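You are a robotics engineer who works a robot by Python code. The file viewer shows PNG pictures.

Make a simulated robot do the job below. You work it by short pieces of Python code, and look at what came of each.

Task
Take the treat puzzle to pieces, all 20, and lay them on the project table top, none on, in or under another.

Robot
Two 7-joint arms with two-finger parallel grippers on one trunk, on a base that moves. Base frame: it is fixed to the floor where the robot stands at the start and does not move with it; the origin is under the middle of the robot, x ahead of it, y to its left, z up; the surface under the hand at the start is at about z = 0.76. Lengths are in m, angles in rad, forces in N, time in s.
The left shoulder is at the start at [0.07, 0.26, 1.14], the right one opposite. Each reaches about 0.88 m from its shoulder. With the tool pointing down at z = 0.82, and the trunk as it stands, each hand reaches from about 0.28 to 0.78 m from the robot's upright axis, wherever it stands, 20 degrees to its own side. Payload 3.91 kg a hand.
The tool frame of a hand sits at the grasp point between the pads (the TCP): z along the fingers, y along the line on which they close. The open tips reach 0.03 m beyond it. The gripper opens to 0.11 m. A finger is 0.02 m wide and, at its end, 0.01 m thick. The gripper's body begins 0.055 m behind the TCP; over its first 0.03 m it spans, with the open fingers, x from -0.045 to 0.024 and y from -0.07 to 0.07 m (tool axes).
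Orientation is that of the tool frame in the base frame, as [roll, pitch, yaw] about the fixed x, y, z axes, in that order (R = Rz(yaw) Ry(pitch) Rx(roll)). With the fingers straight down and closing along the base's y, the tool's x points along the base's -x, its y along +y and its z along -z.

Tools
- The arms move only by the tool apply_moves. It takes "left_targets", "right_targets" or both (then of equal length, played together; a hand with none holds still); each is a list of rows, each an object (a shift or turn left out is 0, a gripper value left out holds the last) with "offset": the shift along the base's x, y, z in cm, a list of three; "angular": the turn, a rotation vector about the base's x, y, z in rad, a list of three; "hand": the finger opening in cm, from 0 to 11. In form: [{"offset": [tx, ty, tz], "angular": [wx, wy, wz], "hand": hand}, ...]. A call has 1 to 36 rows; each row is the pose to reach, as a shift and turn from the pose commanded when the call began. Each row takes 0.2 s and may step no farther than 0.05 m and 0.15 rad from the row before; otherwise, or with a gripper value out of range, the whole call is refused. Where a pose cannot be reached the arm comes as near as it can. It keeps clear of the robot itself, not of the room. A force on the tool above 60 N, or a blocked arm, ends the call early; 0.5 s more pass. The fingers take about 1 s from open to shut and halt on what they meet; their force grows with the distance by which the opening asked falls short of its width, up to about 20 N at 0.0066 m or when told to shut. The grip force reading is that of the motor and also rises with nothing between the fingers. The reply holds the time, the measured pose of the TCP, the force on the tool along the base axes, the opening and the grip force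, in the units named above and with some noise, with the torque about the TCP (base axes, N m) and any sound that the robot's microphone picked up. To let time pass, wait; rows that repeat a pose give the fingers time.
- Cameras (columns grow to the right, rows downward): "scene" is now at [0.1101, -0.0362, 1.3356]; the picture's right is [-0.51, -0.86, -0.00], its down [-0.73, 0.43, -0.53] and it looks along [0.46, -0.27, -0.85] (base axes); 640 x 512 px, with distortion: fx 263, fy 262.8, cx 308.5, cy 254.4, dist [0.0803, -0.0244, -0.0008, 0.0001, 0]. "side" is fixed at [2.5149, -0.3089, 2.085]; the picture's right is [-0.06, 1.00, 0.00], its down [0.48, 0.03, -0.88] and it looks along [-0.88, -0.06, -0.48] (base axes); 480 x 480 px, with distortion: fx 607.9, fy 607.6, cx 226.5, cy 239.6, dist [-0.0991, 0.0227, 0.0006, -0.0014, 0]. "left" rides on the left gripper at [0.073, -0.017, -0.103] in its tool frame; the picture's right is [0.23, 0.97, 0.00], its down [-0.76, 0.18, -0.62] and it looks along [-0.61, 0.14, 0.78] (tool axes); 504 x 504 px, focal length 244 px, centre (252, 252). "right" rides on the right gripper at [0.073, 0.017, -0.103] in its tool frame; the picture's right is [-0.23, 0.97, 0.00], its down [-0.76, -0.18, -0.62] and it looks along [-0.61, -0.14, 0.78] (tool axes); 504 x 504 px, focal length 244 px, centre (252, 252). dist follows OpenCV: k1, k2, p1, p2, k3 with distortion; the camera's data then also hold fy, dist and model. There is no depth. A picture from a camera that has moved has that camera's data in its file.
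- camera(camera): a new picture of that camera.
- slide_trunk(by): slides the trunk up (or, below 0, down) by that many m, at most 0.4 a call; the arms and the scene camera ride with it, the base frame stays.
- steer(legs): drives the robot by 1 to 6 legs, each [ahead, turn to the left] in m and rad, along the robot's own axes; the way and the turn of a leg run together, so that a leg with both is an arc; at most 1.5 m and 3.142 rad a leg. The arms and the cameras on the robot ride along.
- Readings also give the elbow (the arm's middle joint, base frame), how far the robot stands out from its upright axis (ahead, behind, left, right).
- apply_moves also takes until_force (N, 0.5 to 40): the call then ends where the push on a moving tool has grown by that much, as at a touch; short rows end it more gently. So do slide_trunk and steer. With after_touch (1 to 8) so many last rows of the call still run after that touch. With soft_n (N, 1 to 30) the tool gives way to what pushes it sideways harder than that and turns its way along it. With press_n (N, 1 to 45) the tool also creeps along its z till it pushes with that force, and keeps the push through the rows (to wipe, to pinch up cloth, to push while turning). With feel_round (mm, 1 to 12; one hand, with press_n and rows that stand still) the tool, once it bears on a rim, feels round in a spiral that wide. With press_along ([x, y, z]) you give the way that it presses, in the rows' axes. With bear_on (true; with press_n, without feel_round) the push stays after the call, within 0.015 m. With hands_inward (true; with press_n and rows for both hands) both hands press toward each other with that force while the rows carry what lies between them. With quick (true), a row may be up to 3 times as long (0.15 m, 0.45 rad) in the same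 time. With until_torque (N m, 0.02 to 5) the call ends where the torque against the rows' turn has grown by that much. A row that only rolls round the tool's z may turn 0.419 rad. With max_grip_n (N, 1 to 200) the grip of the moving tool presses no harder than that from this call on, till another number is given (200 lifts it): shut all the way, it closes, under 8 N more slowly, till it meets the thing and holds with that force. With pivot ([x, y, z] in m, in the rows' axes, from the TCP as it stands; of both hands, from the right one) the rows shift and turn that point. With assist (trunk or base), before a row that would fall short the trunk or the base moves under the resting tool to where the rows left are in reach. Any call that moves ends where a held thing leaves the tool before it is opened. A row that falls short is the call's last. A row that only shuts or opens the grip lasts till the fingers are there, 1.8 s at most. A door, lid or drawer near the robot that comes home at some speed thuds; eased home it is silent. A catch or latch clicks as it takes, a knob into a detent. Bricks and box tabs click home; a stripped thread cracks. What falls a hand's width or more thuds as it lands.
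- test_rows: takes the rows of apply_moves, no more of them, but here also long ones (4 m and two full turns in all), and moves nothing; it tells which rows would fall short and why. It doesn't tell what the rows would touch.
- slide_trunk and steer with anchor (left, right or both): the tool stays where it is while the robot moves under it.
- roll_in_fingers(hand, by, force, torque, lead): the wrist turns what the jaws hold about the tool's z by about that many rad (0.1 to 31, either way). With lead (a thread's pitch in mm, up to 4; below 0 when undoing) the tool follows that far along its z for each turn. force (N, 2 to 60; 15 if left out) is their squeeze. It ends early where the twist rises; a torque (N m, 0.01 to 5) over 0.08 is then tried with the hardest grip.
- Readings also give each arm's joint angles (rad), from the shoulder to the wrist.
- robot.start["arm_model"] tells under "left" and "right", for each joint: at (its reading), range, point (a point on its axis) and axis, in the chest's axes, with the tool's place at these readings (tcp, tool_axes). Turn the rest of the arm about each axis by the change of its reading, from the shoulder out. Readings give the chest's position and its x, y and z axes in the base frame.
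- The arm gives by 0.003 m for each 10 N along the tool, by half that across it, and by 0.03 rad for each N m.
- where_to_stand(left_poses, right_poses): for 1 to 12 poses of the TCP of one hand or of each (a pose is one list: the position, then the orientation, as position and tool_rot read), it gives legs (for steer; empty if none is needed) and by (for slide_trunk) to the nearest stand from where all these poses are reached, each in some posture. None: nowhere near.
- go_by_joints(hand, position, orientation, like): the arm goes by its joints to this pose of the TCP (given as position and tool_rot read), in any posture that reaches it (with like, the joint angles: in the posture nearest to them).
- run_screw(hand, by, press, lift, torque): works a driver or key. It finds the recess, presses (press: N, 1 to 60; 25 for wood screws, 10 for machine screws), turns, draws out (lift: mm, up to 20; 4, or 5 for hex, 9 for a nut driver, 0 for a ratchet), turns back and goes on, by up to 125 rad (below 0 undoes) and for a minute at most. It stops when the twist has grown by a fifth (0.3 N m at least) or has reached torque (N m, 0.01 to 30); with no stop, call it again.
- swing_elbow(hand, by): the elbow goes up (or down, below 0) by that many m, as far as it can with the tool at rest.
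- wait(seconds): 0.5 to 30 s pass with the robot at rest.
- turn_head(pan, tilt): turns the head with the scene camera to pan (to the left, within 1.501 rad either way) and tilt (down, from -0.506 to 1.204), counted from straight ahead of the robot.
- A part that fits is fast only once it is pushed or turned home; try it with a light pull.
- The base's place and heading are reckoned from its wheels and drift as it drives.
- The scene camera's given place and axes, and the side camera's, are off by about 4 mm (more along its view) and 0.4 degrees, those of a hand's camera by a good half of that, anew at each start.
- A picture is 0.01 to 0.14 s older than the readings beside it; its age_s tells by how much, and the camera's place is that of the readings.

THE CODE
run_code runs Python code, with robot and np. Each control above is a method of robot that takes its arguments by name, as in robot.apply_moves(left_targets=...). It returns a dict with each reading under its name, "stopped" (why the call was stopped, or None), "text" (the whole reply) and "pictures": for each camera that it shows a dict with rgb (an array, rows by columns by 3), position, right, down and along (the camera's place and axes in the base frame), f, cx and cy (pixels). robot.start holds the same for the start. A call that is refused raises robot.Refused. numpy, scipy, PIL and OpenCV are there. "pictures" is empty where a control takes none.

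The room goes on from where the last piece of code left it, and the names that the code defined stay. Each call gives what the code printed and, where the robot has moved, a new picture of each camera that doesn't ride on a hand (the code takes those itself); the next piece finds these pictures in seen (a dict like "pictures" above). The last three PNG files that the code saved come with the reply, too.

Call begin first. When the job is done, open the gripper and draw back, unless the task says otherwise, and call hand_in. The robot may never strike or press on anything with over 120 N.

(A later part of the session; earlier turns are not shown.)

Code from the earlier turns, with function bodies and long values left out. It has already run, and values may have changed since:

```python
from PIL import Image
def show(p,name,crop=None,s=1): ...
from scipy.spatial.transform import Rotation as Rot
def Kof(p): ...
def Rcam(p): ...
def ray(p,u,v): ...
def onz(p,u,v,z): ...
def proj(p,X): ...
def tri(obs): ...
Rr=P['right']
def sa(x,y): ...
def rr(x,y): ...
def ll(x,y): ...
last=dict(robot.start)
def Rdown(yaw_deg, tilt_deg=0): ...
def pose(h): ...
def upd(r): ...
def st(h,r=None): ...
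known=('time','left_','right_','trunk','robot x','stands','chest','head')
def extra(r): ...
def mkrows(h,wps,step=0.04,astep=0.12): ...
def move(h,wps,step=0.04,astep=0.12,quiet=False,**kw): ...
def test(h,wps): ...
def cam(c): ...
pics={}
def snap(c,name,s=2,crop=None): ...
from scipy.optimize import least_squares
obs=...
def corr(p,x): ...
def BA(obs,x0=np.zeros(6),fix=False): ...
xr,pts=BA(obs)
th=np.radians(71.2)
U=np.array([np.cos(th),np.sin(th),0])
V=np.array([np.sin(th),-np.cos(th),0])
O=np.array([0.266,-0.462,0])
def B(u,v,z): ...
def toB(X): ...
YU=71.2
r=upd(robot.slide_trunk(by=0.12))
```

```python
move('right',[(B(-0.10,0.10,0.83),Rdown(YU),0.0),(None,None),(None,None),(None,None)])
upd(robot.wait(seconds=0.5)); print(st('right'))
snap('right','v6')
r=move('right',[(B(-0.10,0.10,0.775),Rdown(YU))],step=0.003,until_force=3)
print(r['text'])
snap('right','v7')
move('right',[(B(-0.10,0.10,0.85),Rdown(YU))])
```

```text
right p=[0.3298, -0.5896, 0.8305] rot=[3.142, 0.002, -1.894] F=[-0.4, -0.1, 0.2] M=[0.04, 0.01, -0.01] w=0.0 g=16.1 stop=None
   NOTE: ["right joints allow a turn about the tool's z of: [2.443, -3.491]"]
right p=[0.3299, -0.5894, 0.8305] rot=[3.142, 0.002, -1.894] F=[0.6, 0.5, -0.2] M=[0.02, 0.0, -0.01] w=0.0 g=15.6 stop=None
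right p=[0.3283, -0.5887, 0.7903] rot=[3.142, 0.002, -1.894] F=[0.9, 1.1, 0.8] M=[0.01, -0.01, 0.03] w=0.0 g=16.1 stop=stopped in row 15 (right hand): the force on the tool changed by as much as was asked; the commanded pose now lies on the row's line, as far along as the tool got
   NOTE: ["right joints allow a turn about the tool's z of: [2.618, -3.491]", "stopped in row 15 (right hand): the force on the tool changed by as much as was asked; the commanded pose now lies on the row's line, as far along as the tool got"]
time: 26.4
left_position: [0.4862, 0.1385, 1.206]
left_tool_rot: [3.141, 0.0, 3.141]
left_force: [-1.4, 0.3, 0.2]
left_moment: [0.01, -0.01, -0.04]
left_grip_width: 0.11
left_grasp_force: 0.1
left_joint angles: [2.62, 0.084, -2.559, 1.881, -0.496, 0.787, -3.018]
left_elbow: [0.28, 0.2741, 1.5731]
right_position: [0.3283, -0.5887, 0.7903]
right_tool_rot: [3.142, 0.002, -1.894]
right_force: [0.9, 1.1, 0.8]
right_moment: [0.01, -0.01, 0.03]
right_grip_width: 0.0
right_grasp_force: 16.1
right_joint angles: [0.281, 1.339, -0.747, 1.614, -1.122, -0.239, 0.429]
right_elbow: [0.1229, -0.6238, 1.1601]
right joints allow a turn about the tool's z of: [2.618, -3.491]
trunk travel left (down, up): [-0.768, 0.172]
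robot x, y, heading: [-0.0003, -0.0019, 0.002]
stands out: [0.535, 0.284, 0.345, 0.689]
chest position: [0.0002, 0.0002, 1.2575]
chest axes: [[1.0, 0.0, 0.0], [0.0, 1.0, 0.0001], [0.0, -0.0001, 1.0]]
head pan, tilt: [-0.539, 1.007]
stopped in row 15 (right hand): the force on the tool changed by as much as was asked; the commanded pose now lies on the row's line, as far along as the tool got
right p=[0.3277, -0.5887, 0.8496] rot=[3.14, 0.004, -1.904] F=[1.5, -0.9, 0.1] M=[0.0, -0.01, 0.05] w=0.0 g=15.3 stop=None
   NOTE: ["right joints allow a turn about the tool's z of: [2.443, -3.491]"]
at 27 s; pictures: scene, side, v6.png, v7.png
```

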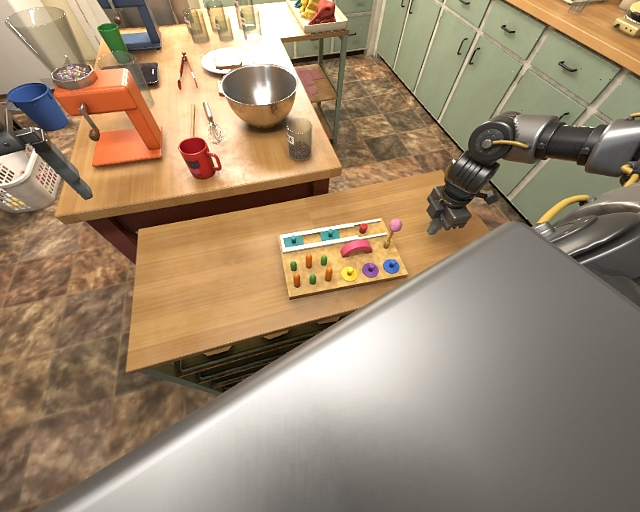

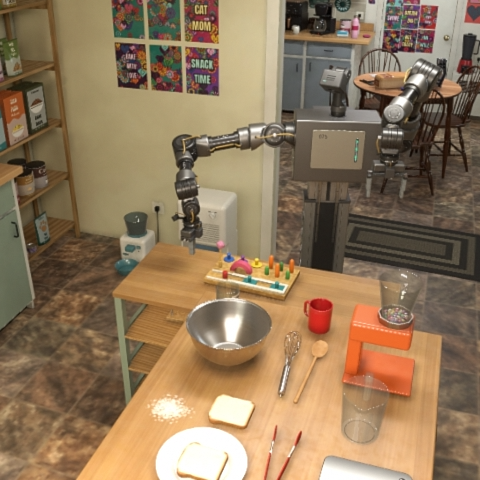

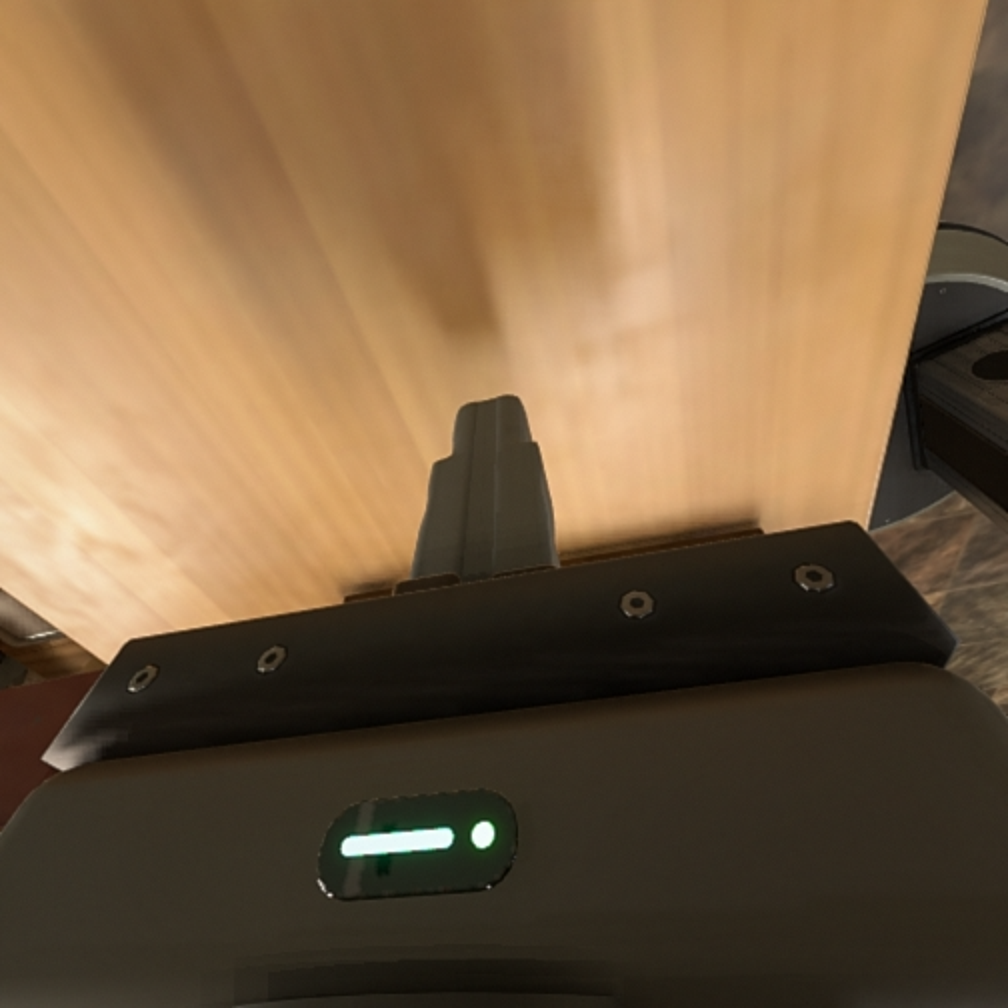

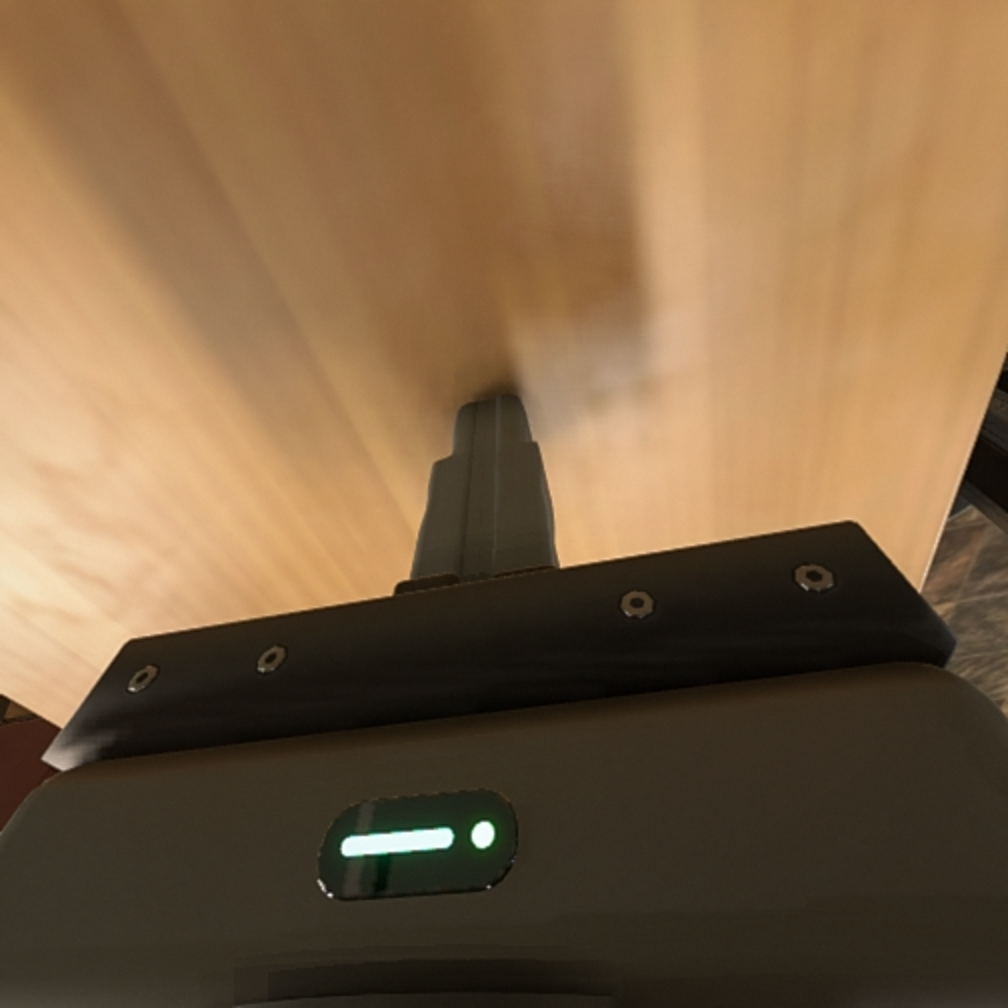

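```python
ZT=0.7603
XC={'right':xr,'left':np.zeros(6)}
def snap(c,name,s=2,crop=None,save=True):
    p=cam(c); p['hand']=c
    if c in('left','right'): p['pose']=pose(c); p['w']=last[c+'_grip_width']
    pics[name]=p
    if save: show(p,name,crop,s)
    return p
def C(name):
    p=pics[name]; h=p.get('hand','right')
    return corr(p,XC[h]) if h in XC else p
p,R=np.array([0.3283,-0.5887,0.7903]),Rot.from_euler('xyz',[3.142,0.002,-1.894]).as_matrix()
for q in (pics['v7'],C('v7')):
    print((proj(q,[p+R@np.array(a) for a in ([0.01,0,0.03],[0.01,0.055,0.03],[0.01,-0.055,0.03],[-0.01,0.055,0.03],[-0.01,-0.055,0.03])])+.25)*2)
def px(name,x,y,s=2,crop=(0,0)): return (C(name),crop[0]+(x+.5)/s-.5,crop[1]+(y+.5)/s-.5)
print('sleeve base',tri([px('v5',504,512),px('v4',940,165),px('v1',469,447)]))
for nm,o in dict(fr=px('r0',190,490),fr2=px('r0',0,70),n1=px('v5',880,0),n2=px('v5',790,400),n3=px('v4',10,625),n4=px('v1',0,345),f=px('r0',1000,503)).items(): print(nm,toB(onz(*o,ZT)))
for nm,o in dict(fl=ll(569,581),nl=ll(850,268)).items(): print(nm,toB(onz(*o,ZT)))
ball=pts['ball']
Rg=Rdown(YU,-35)
print(test('right',[(ball-Rg[:,2]*0.08,Rg),(ball-Rg[:,2]*0.02,Rg),(ball-Rg[:,2]*0.02+[0,0,0.07],Rg),(B(-0.13,0.28,0.92),Rdown(YU,45)),(B(-0.13,0.28,0.79),Rdown(YU,45))]))
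move('right',[(ball-Rg[:,2]*0.075,Rg,0.06)],step=0.02); upd(robot.wait(seconds=0.5))
snap('right','w1')
```

```text
[[507.59   397.1311]
 [698.0037 355.8627]
 [336.7182 434.1642]
 [697.326  417.6159]
 [362.599  484.3024]]
[[496.5239 395.7572]
 [688.122  353.4222]
 [324.9803 433.6611]
 [688.5066 416.0065]
 [352.0503 484.2721]]
sleeve base (array([ 0.3702, -0.4674,  0.785 ]), [0.6, 1.1, 1.6])
fr [-0.3074  0.3983  0.7603]
fr2 [-0.3271  0.0619  0.7603]
n1 [-0.1334 -0.0411  0.7603]
n2 [ 0.0116 -0.0509  0.7603]
n3 [ 0.7358 -0.0875  0.7603]
n4 [-0.295  -0.0297  0.7603]
f [0.5688 0.3325 0.7603]
fl [0.7626 0.3356 0.7603]
nl [ 0.7331 -0.0942  0.7603]
every row is in reach
right p=[0.3572, -0.5095, 0.9489] rot=[3.137, 0.603, -1.906] F=[-0.5, -0.7, 0.2] M=[0.02, 0.02, -0.03] w=0.0596 g=0.1 stop=None
   NOTE: ["right joints allow a turn about the tool's z of: [2.269, -3.665]"]
at 30 s; pictures: scene, side, w1.png
```

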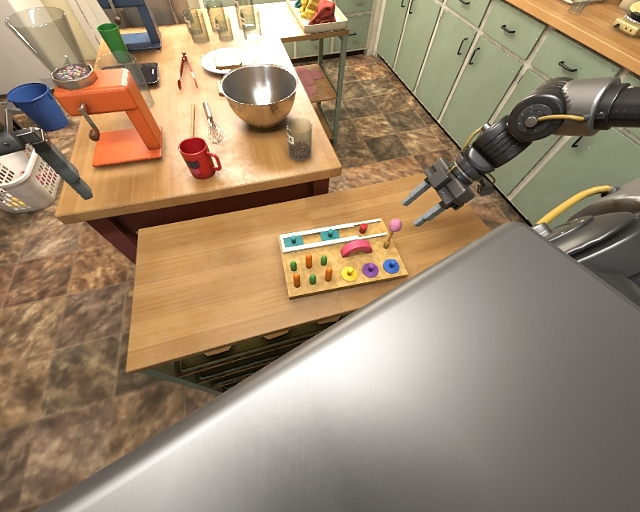

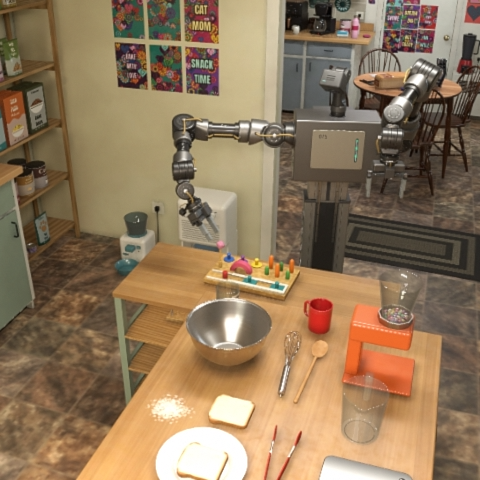

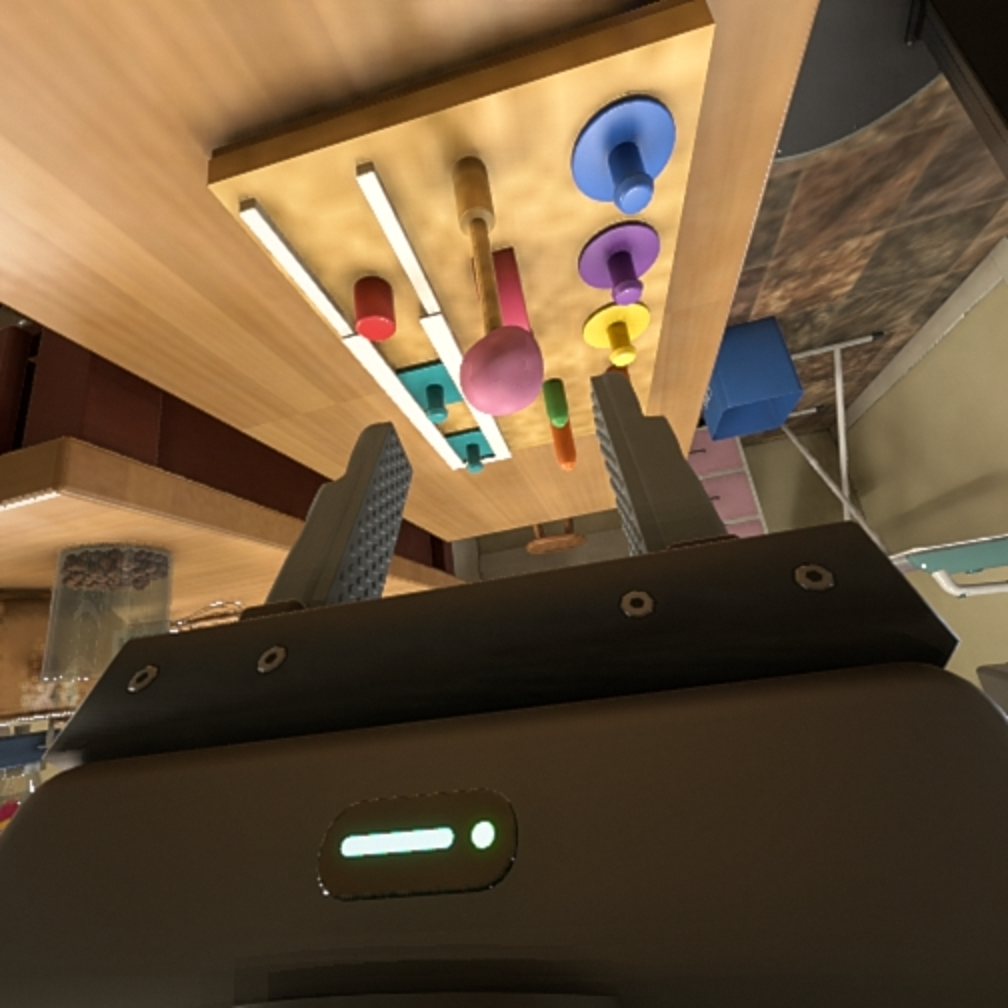

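```python
obs['w1']=dict(c_fr=(208,186),c_nr=(714,24),blue=(634,196),purple=(627,293),yellow=(623,358),red=(376,326),sl1=(436,415),ball=(501,370),b_fr=(212,152))
obs['v5']=dict(c_nr=(696,440),blue=(642,545))
del obs['w1']['b_fr']
def toolcam(h):
    p=pics['v7'] if h=='right' else pics['lcal']
    pos,R=p['pose'] if 'pose' in p else (np.array([0.3283,-0.5887,0.7903]),Rot.from_euler('xyz',[3.142,0.002,-1.894]).as_matrix())
    q=dict(p); q['position']=R.T@(p['position']-pos)
    for k in('right','down','along'): q[k]=R.T@p[k]
    return q
for nm in ('w1',):
    p=pics[nm]; pos,R=p['pose']; print(R.T@(p['position']-pos),R.T@p['right'],R.T@p['along'])
tc=toolcam('right'); print(tc['position'],tc['right'],tc['along'])
im=Image.new('RGB',(1500,1000))
for i,(nm,c) in enumerate([('v5',(140,205,190,255)),('v5',(325,165,375,215)),('v7',(220,185,270,235)),('w1',(165,200,215,250)),('w1',(280,175,330,225))]):
    im.paste(Image.fromarray(pics[nm]['rgb']).crop(c).resize((500,500),Image.BICUBIC),((i%3)*500,(i//3)*500))
im.save('tips.png')
```

```text
[ 0.0729  0.0164 -0.1036] [-0.2293  0.9733  0.0002] [-0.6071 -0.1432  0.7816]
[ 0.0742  0.0142 -0.1037] [-0.2297  0.9732 -0.0001] [-0.6067 -0.143   0.782 ]
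at 30 s; pictures: tips.png
```

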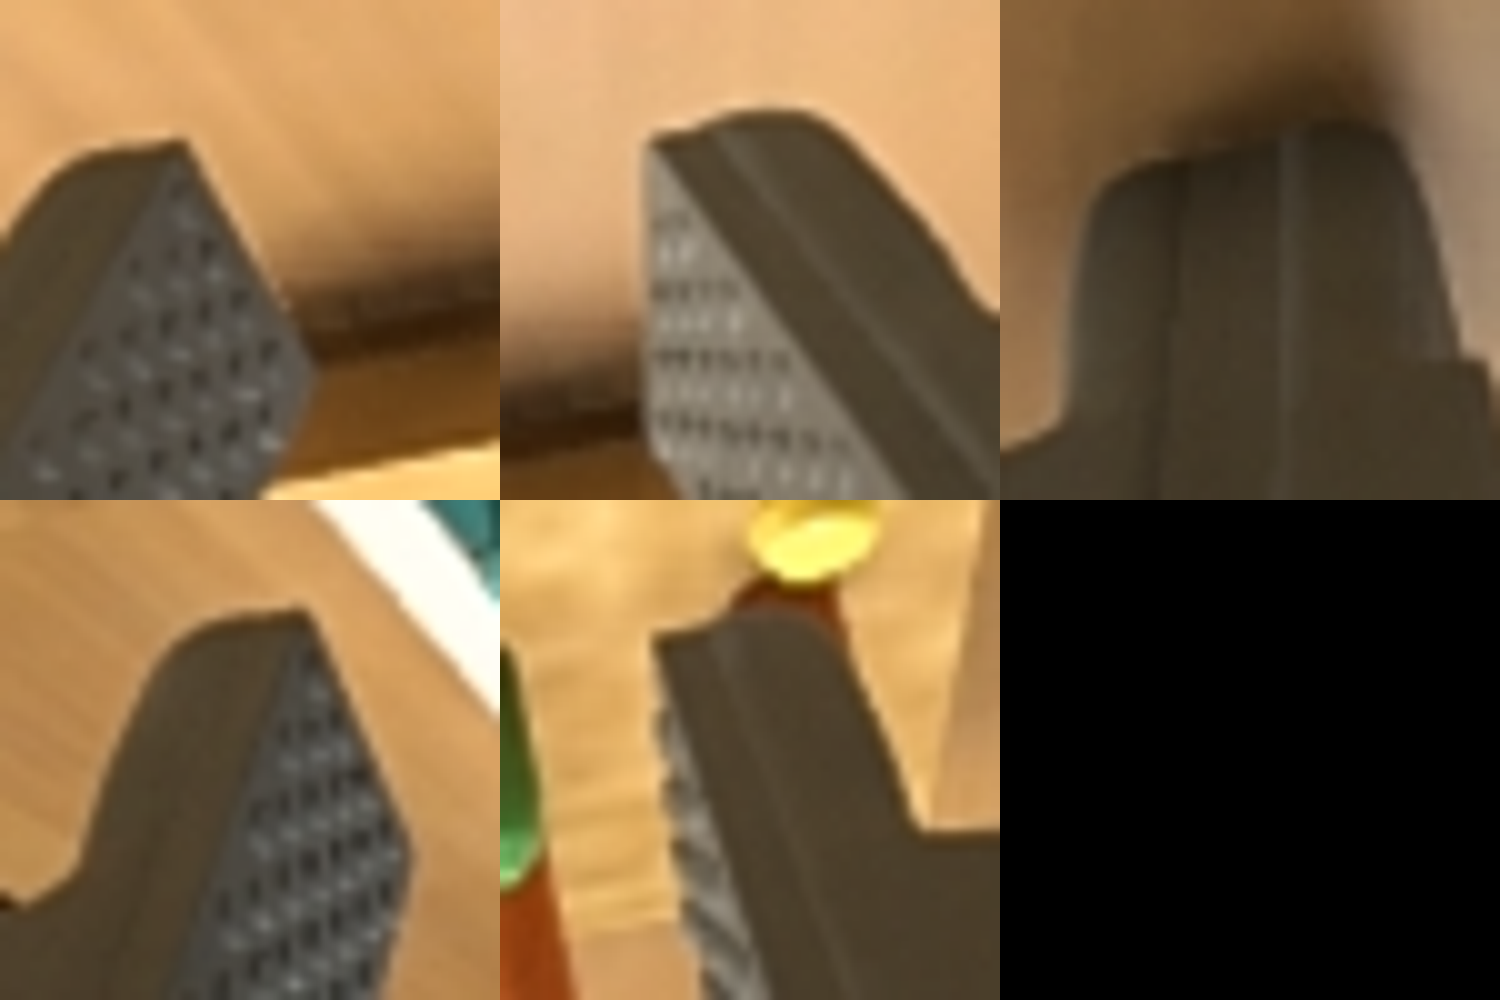

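```python
def toolcam(h):
    s=1 if h=='right' else -1
    a=np.array([-0.607,-0.1428*s,0.7818]); r_=np.array([-0.229*s,0.9734,0]); d=np.cross(a,r_)
    return dict(position=np.array([0.073,0.017*s,-0.103]),right=r_,down=d,along=a,f=244.5,cx=252.,cy=252.)
tips={'right':[((1,-0.055),(140+18.6-.5,205+14.1-.5)),((-1,-0.055),(140+32-.5,205+37.5-.5)),((1,0.055),(325+14.8-.5,165+13.8-.5)),((-1,0.055),(325+14.8-.5,165+44.5-.5)),((1,-0.0298),(165+30.6-.5,200+11-.5)),((-1,-0.0298),(165+41.4-.5,200+35-.5)),((1,0.0298),(280+15.2-.5,175+13.4-.5))]}
def BA(obs,h='right',x0=np.zeros(6),known={}):
    names=sorted({n for o in obs.values() for n in o if sum(n in oo for oo in obs.values())>1 and n not in known})
    X0=[tri([(pics[v],o[n][0]/2-.25,o[n][1]/2-.25) for v,o in obs.items() if n in o])[0] for n in names]
    tc=toolcam(h)
    def res(z):
        x=z[:6]; X=z[8:].reshape(-1,3); out=[]
        for v,o in obs.items():
            q=corr(pics[v],x)
            for n,uv in o.items():
                if n in names: out+=list(proj(q,X[names.index(n)])[0]-(np.array(uv)/2-.25))
                elif n in known: out+=list(proj(q,known[n])[0]-(np.array(uv)/2-.25))
        q=corr(tc,x)
        for (sx,y),uv in tips.get(h,[]): out+=list(proj(q,[sx*z[6],y,z[7]])[0]-uv)
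        return np.r_[out,x[:3]/0.003*0.6,x[3:]/0.004*0.6]
    s=least_squares(res,np.r_[x0,0.01,0.03,np.ravel(X0)],x_scale=0.001)
    print('rms',np.sqrt(np.mean(s.fun[:-6]**2)),'max',np.abs(s.fun[:-6]).max(),'x',s.x[:8]); print(s.fun[-20:-6].round(1))
    return s.x[:6],dict(zip(names,s.x[8:].reshape(-1,3)))
xr,pts=BA(obs); XC['right']=xr
for n,X in pts.items(): print(n,X,toB(X))
```

```text
rms 0.5947654412464308 max 2.004429608179862 x [ 0.0035  0.0017 -0.0021  0.0003 -0.0025  0.0034  0.0095  0.0263]
[-0.4 -0.1 -0.5  0.5 -0.7  0.2 -0.1 -0.8  0.6 -0.4  0.7  0.7 -1.2  0.6]
ball [ 0.3698 -0.469   0.8904] [0.0268 0.1006 0.8904]
blue [ 0.3096 -0.4372  0.8148] [0.0375 0.0333 0.8148]
c_fl [ 0.5714 -0.2097  0.7886] [0.3372 0.2078 0.7886]
c_fr [ 0.4637 -0.5301  0.7872] [-0.0007  0.2091  0.7872]
c_nl [ 0.3755 -0.1409  0.7851] [0.3393 0.0002 0.7851]
c_nr [ 0.2665 -0.4621  0.7868] [0.0001 0.0005 0.7868]
purple [ 0.3296 -0.3791  0.8127] [0.099  0.0334 0.8127]
red [ 0.4527 -0.4441  0.8122] [0.0771 0.171  0.8122]
sl1 [ 0.4867 -0.3464  0.8132] [0.1806 0.1716 0.8132]
sl2 [ 0.5228 -0.239   0.816 ] [0.2938 0.1712 0.816 ]
w_fl [ 0.5645 -0.2133  0.7968] [0.3317 0.2024 0.7968]
w_nl [ 0.5043 -0.1941  0.7977] [0.3304 0.1393 0.7977]
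yellow [ 0.3495 -0.3216  0.8158] [0.1598 0.0338 0.8158]
at 30 s; pictures: none, as the robot has not moved
```

```python
def settle(h=None,t=0.5):
    r=upd(robot.wait(seconds=t))
    if h: print('  wait',st(h))
    return r
def fine(h,p,R,tol=0.0008,n=3,**kw):
    for i in range(n):
        settle()
        q,Rq=pose(h)
        if np.linalg.norm(q-p)<tol and Rot.from_matrix(R@Rq.T).magnitude()<0.012: break
        move(h,[(p,R)],quiet=True,**kw)
    q,Rq=pose(h); print('  fine err mm',((q-p)*1000).round(1))
def grip(h,w,**kw):
    r=upd(robot.apply_moves(**{h+'_targets':[dict(hand=w*100)]},**kw)); print('  grip',st(h)); extra(r); return r
_extra=extra
def extra(r):
    e=[l for l in r['text'].split('\n') if not l.startswith(known) and 'joints allow a turn' not in l and l!=r.get('stopped')]
    if e: print('   NOTE:',e)
ball=np.array([0.3698,-0.469,0.889])
pg=ball-Rg[:,2]*0.018
move('right',[(pg,Rg)],step=0.01,until_force=4)
fine('right',pg,Rg)
snap('right','w2')
grip('right',0.0); settle('right')
snap('right','w3')
```

```text
right p=[0.3654, -0.4797, 0.9031] rot=[-3.136, 0.612, -1.89] F=[-0.9, -0.1, -0.3] M=[-0.03, -0.01, 0.01] w=0.0596 g=0.0 stop=None
  fine err mm [-0.1 -0.9 -0.9]
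  grip right p=[0.3658, -0.4793, 0.904] rot=[3.133, 0.613, -1.896] F=[-2.3, 0.9, 0.9] M=[0.03, 0.1, 0.09] w=0.0327 g=20.2 stop=None
  wait right p=[0.3658, -0.4793, 0.904] rot=[3.133, 0.613, -1.896] F=[-2.3, 1.7, 0.3] M=[0.03, 0.08, 0.08] w=0.0327 g=19.9 stop=None
at 38 s; pictures: scene, side, w2.png, w3.png
```

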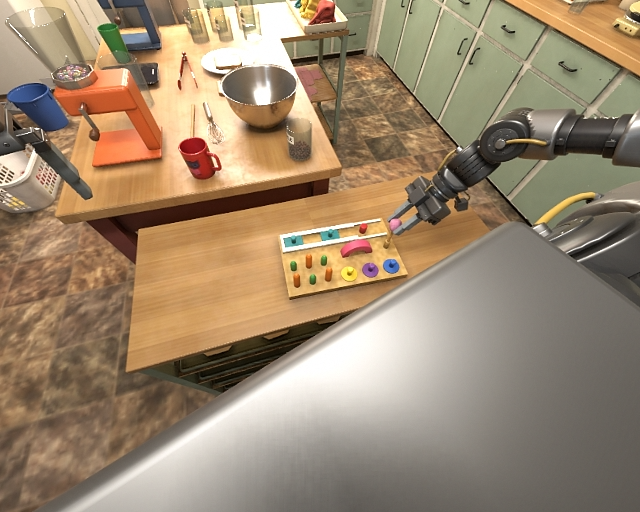

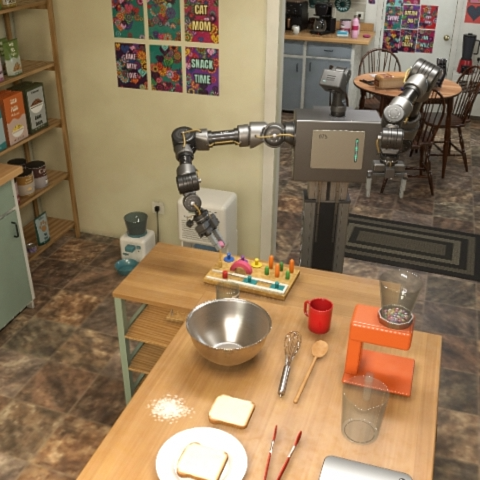

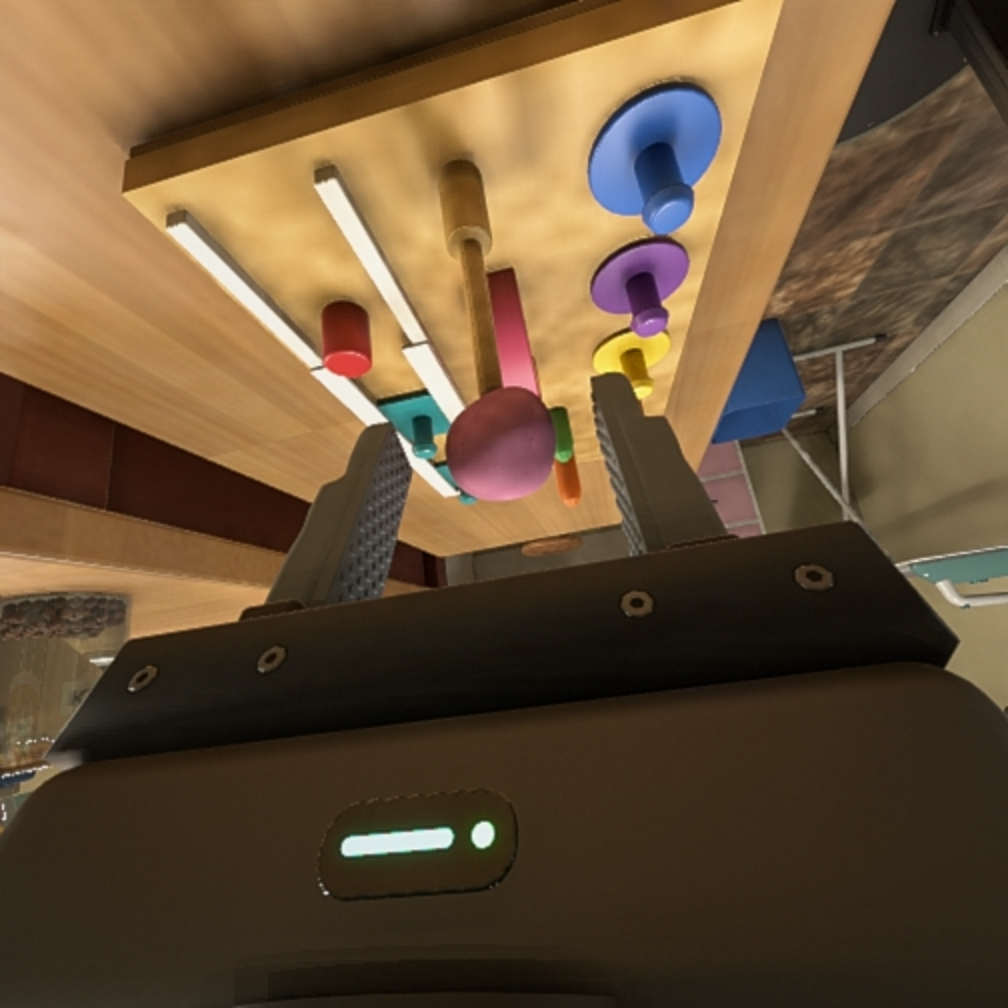

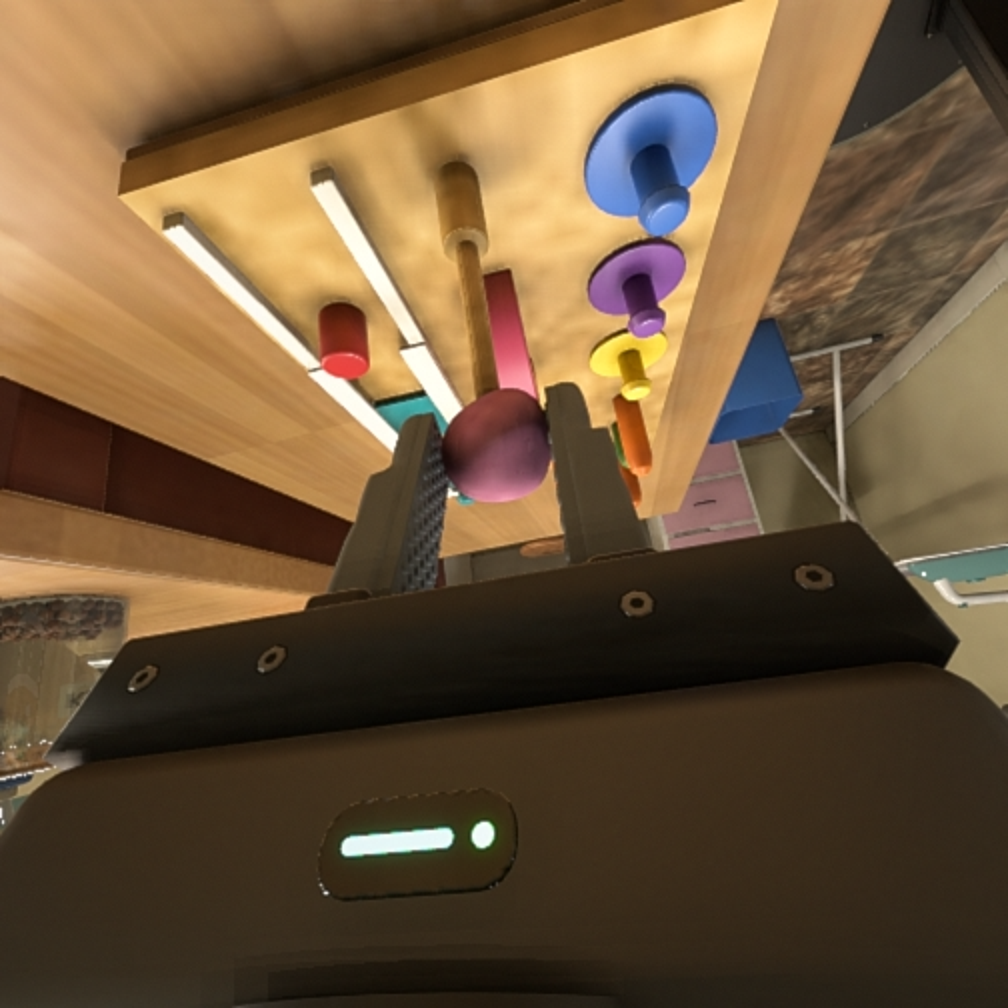

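```python
def rel(h,d,n=1,rot=None,**kw):
    d=np.array(d,float); rot=np.zeros(3) if rot is None else np.array(rot,float)
    rows=[dict(offset=[float(x) for x in d*100*i/n],angular=[float(x) for x in rot*i/n]) for i in range(1,n+1)]
    r=upd(robot.apply_moves(**{h+'_targets':rows},**kw)); print('  rel',st(h)); extra(r); return r
rel('right',-V*0.0008); settle('right')
for i in range(3):
    r=rel('right',[0,0,0.004],n=3,until_force=4); settle('right')
    if r['stopped']: break
snap('right','w4')
```

```text
rel right p=[0.3656, -0.4793, 0.904] rot=[3.134, 0.615, -1.898] F=[-1.9, 0.3, 0.5] M=[0.0, 0.1, 0.02] w=0.0327 g=19.6 stop=None
  wait right p=[0.3657, -0.4793, 0.904] rot=[3.134, 0.615, -1.898] F=[-0.3, 1.2, 0.2] M=[0.0, 0.07, 0.01] w=0.0327 g=20.3 stop=None
  rel right p=[0.3658, -0.4795, 0.9039] rot=[3.136, 0.615, -1.898] F=[-0.3, -1.2, 1.8] M=[-0.03, 0.09, -0.02] w=0.0327 g=20.4 stop=stopped in row 3 (right hand): the force on the tool changed by as much as was asked; the commanded pose now lies on the row's line, as far along as the tool got
   NOTE: ['heard: pop']
  wait right p=[0.3656, -0.4795, 0.9039] rot=[3.136, 0.615, -1.898] F=[-0.4, -0.8, 0.6] M=[0.0, 0.01, -0.02] w=0.0327 g=20.1 stop=None
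at 40 s; pictures: scene, side, w4.png
```

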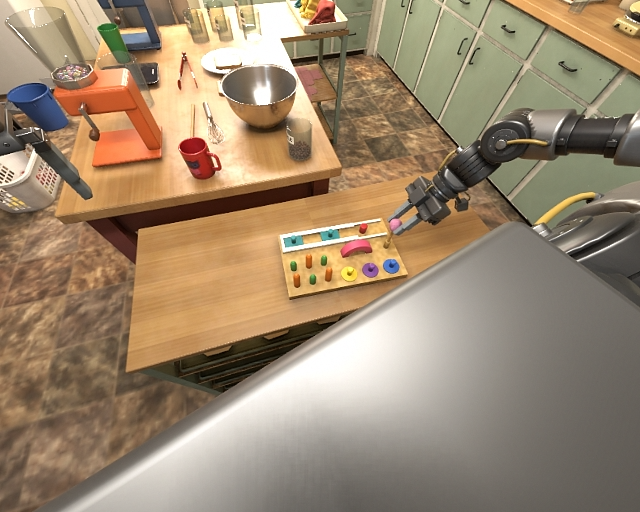

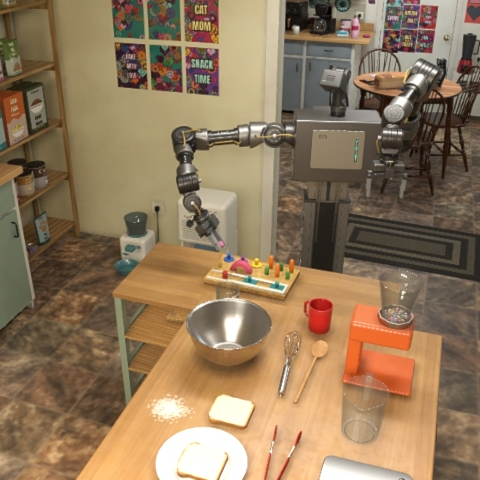

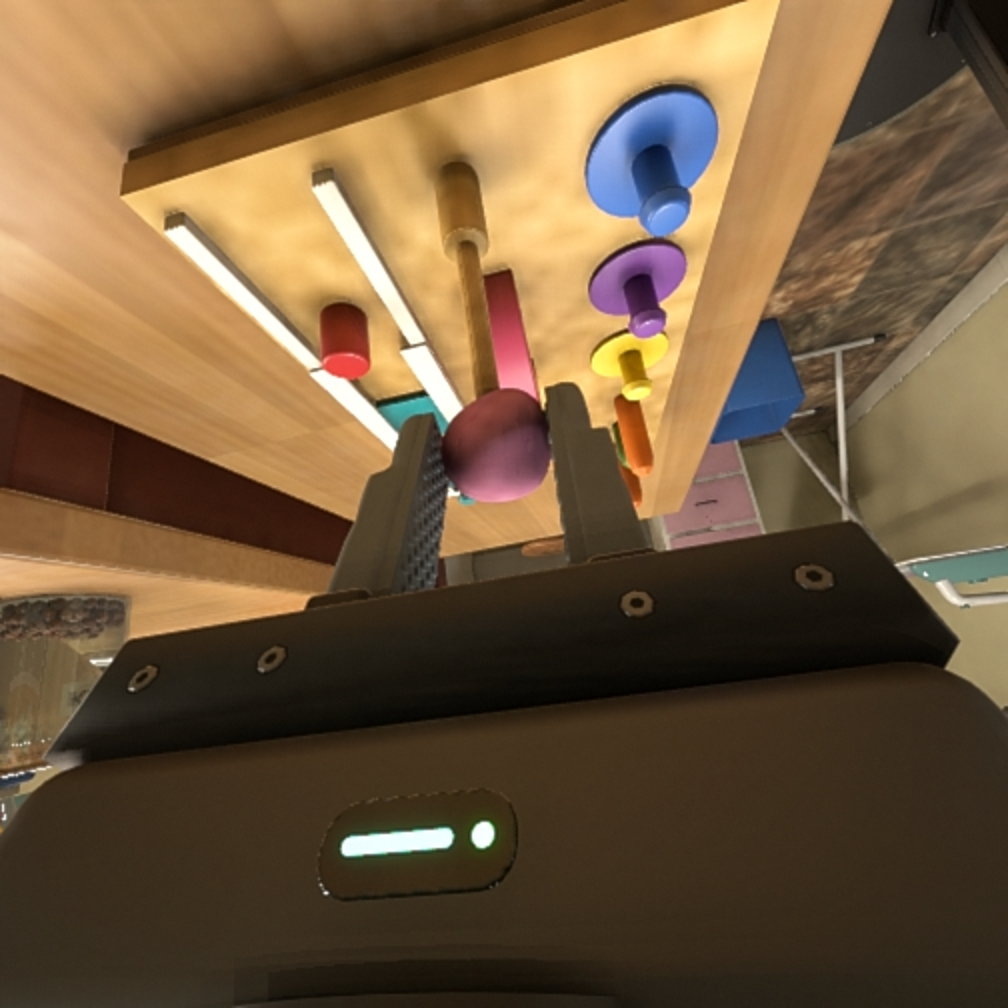

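```python
r=rel('right',[0,0,0.015],n=6,until_force=5); settle('right')
snap('right','w5')
if not r['stopped']:
    r=rel('right',[0,0,0.04],n=8,until_force=5); settle('right')
    snap('right','w6')
```

```text
rel right p=[0.3647, -0.4797, 0.9192] rot=[3.136, 0.615, -1.898] F=[0.7, -0.2, 0.4] M=[-0.01, -0.01, 0.04] w=0.0327 g=20.1 stop=None
  wait right p=[0.3648, -0.4797, 0.9193] rot=[3.136, 0.615, -1.898] F=[0.5, 0.1, 0.2] M=[-0.03, 0.01, -0.03] w=0.0327 g=20.0 stop=None
  rel right p=[0.3654, -0.4795, 0.9603] rot=[3.136, 0.615, -1.898] F=[-0.6, -1.3, -0.5] M=[0.02, 0.01, 0.02] w=0.0327 g=19.7 stop=None
  wait right p=[0.3656, -0.4797, 0.9602] rot=[3.136, 0.615, -1.898] F=[-0.2, -0.8, -0.2] M=[-0.02, 0.02, 0.0] w=0.0327 g=20.0 stop=None
at 45 s; pictures: scene, side, w5.png, w6.png
```

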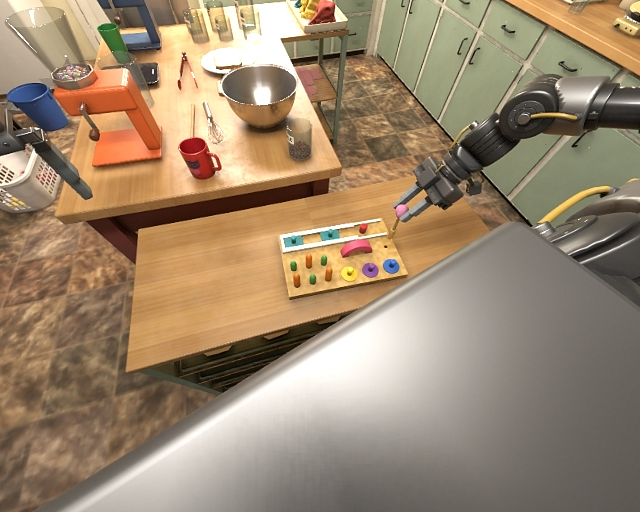

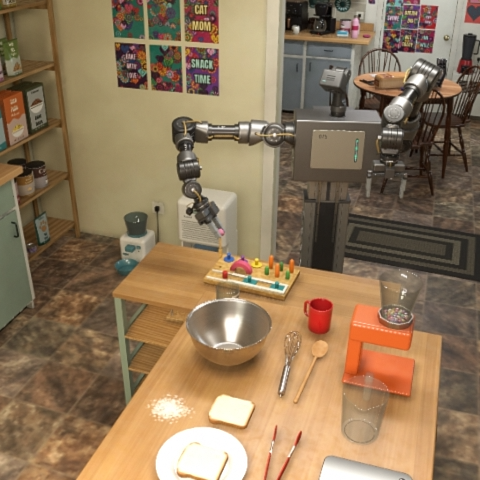

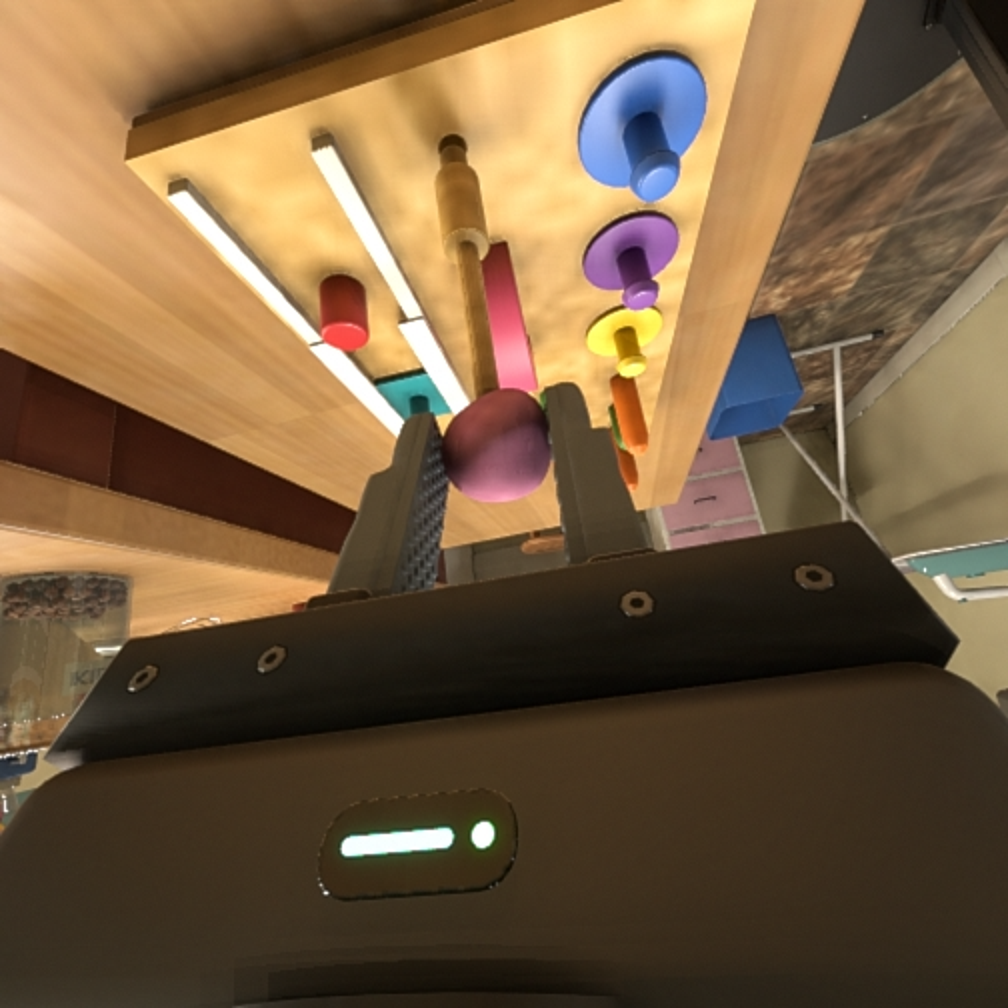

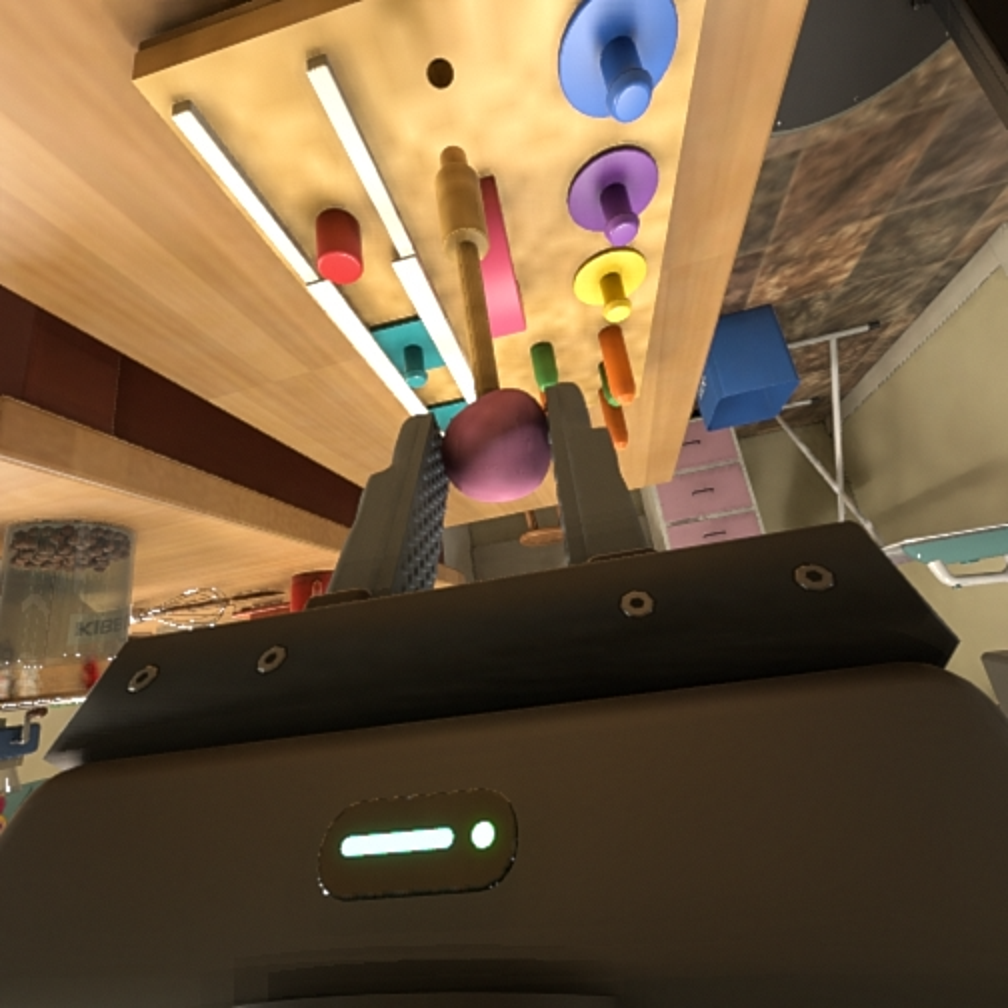

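```python
Rp=Rdown(YU,46)
bp=B(-0.11,0.28,0.85)
wps=[(B(-0.10,0.24,0.97),Rdown(YU,-10)),(B(-0.10,0.28,0.92),Rp),(bp-Rp[:,2]*0.018,Rp)]
print(test('right',wps+[(B(-0.11,0.28,0.777)-Rp[:,2]*0.018,Rp)]))
move('right',wps,step=0.02,astep=0.08); settle('right')
snap('right','w7')
show(cam('side'),'s',(100,180,320,320),4)
```

```text
every row is in reach
right p=[0.5003, -0.643, 0.8623] rot=[-3.137, -0.806, -1.9] F=[0.6, -0.1, 0.2] M=[-0.02, 0.0, 0.01] w=0.0327 g=19.8 stop=None
  wait right p=[0.5003, -0.6429, 0.8623] rot=[-3.137, -0.806, -1.9] F=[-0.1, 0.3, 0.0] M=[0.02, 0.01, -0.01] w=0.0327 g=20.0 stop=None
at 51 s; pictures: scene, side, w7.png, s.png
```

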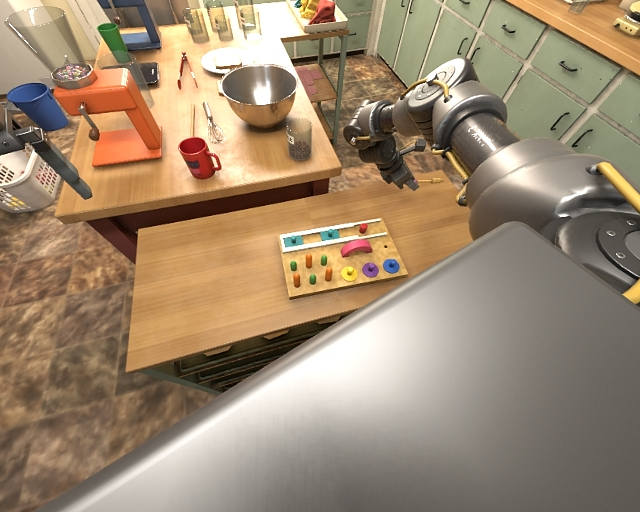

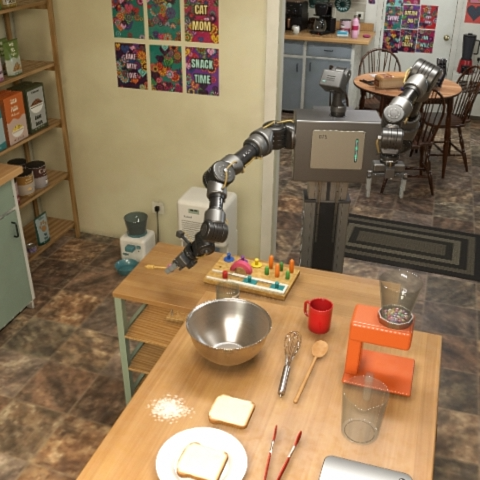

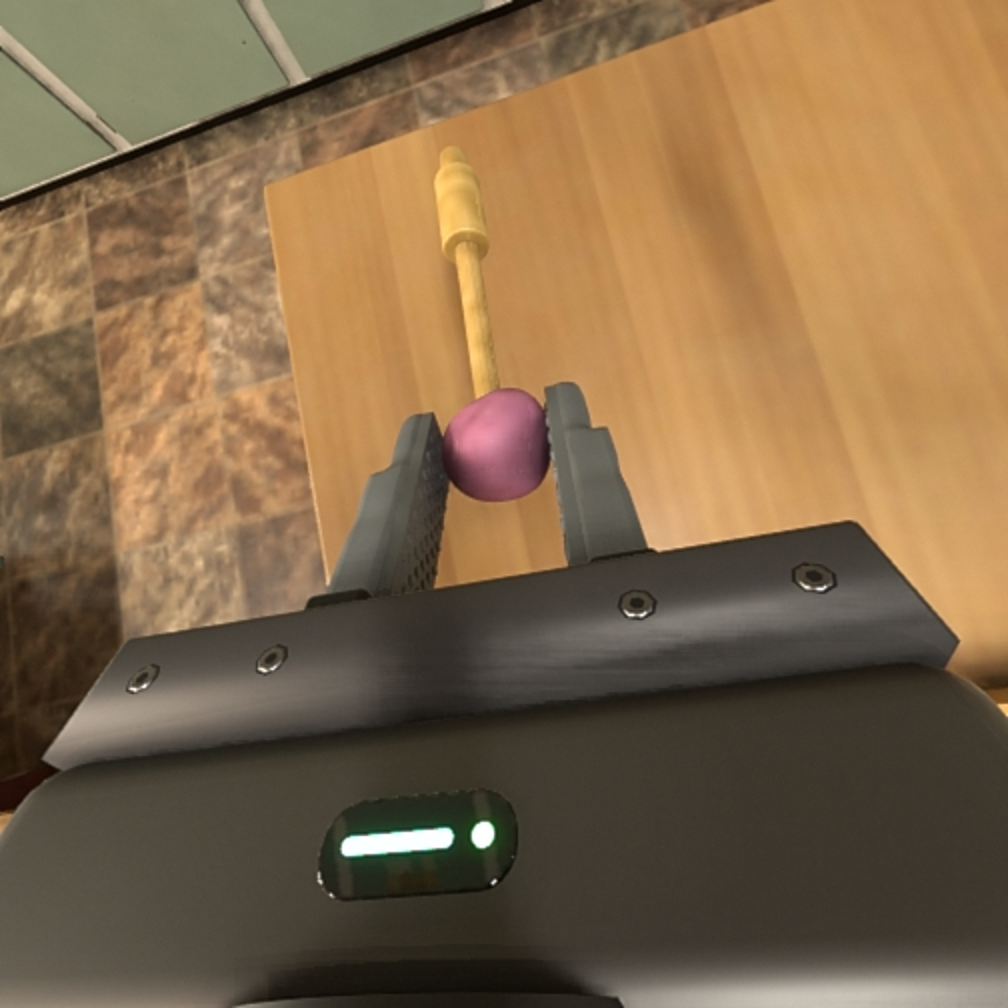

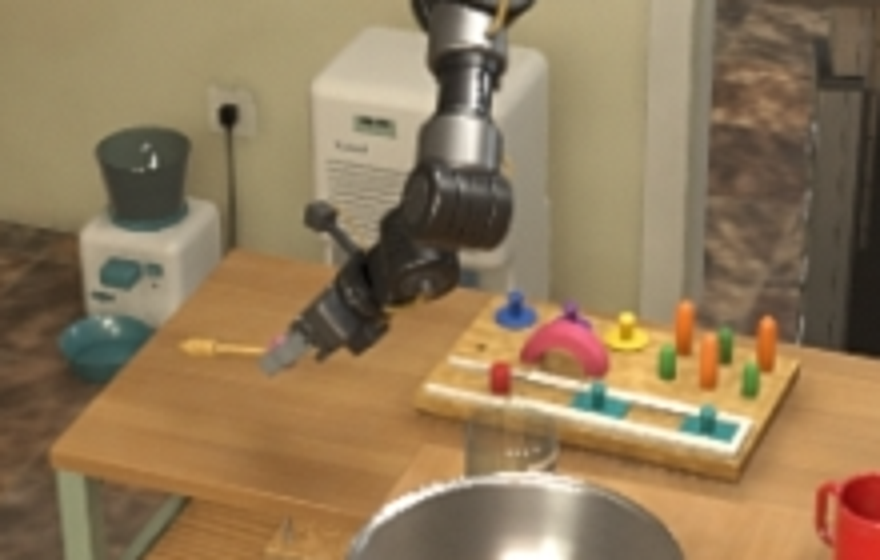

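```python
move('right',[(B(-0.11,0.275,0.80)-Rp[:,2]*0.018,Rp)],step=0.015)
settle('right')
r=move('right',[(B(-0.11,0.275,0.772)-Rp[:,2]*0.018,Rp)],step=0.002,until_force=3); settle('right')
p,R=pose('right'); print('ball z',(p+R[:,2]*0.018)[2]-ZT)
snap('right','w8')
```

```text
right p=[0.4951, -0.6431, 0.8111] rot=[-3.137, -0.806, -1.9] F=[0.3, -0.1, 1.0] M=[0.0, 0.03, -0.01] w=0.0327 g=20.6 stop=None
  wait right p=[0.495, -0.6432, 0.8112] rot=[-3.137, -0.806, -1.9] F=[0.3, 0.2, -0.6] M=[0.02, 0.02, 0.0] w=0.0327 g=20.0 stop=None
right p=[0.4959, -0.6418, 0.7899] rot=[3.133, -0.805, -1.891] F=[-0.3, -0.1, 0.4] M=[-0.01, 0.04, -0.01] w=0.0327 g=19.7 stop=stopped in row 14 (right hand): the force on the tool changed by as much as was asked; the commanded pose now lies on the row's line, as far along as the tool got
  wait right p=[0.4959, -0.6418, 0.7899] rot=[3.132, -0.805, -1.894] F=[0.1, 0.8, 0.7] M=[-0.01, 0.0, 0.02] w=0.0327 g=20.2 stop=None
ball z 0.01712457177984783
at 57 s; pictures: scene, side, w8.png
```

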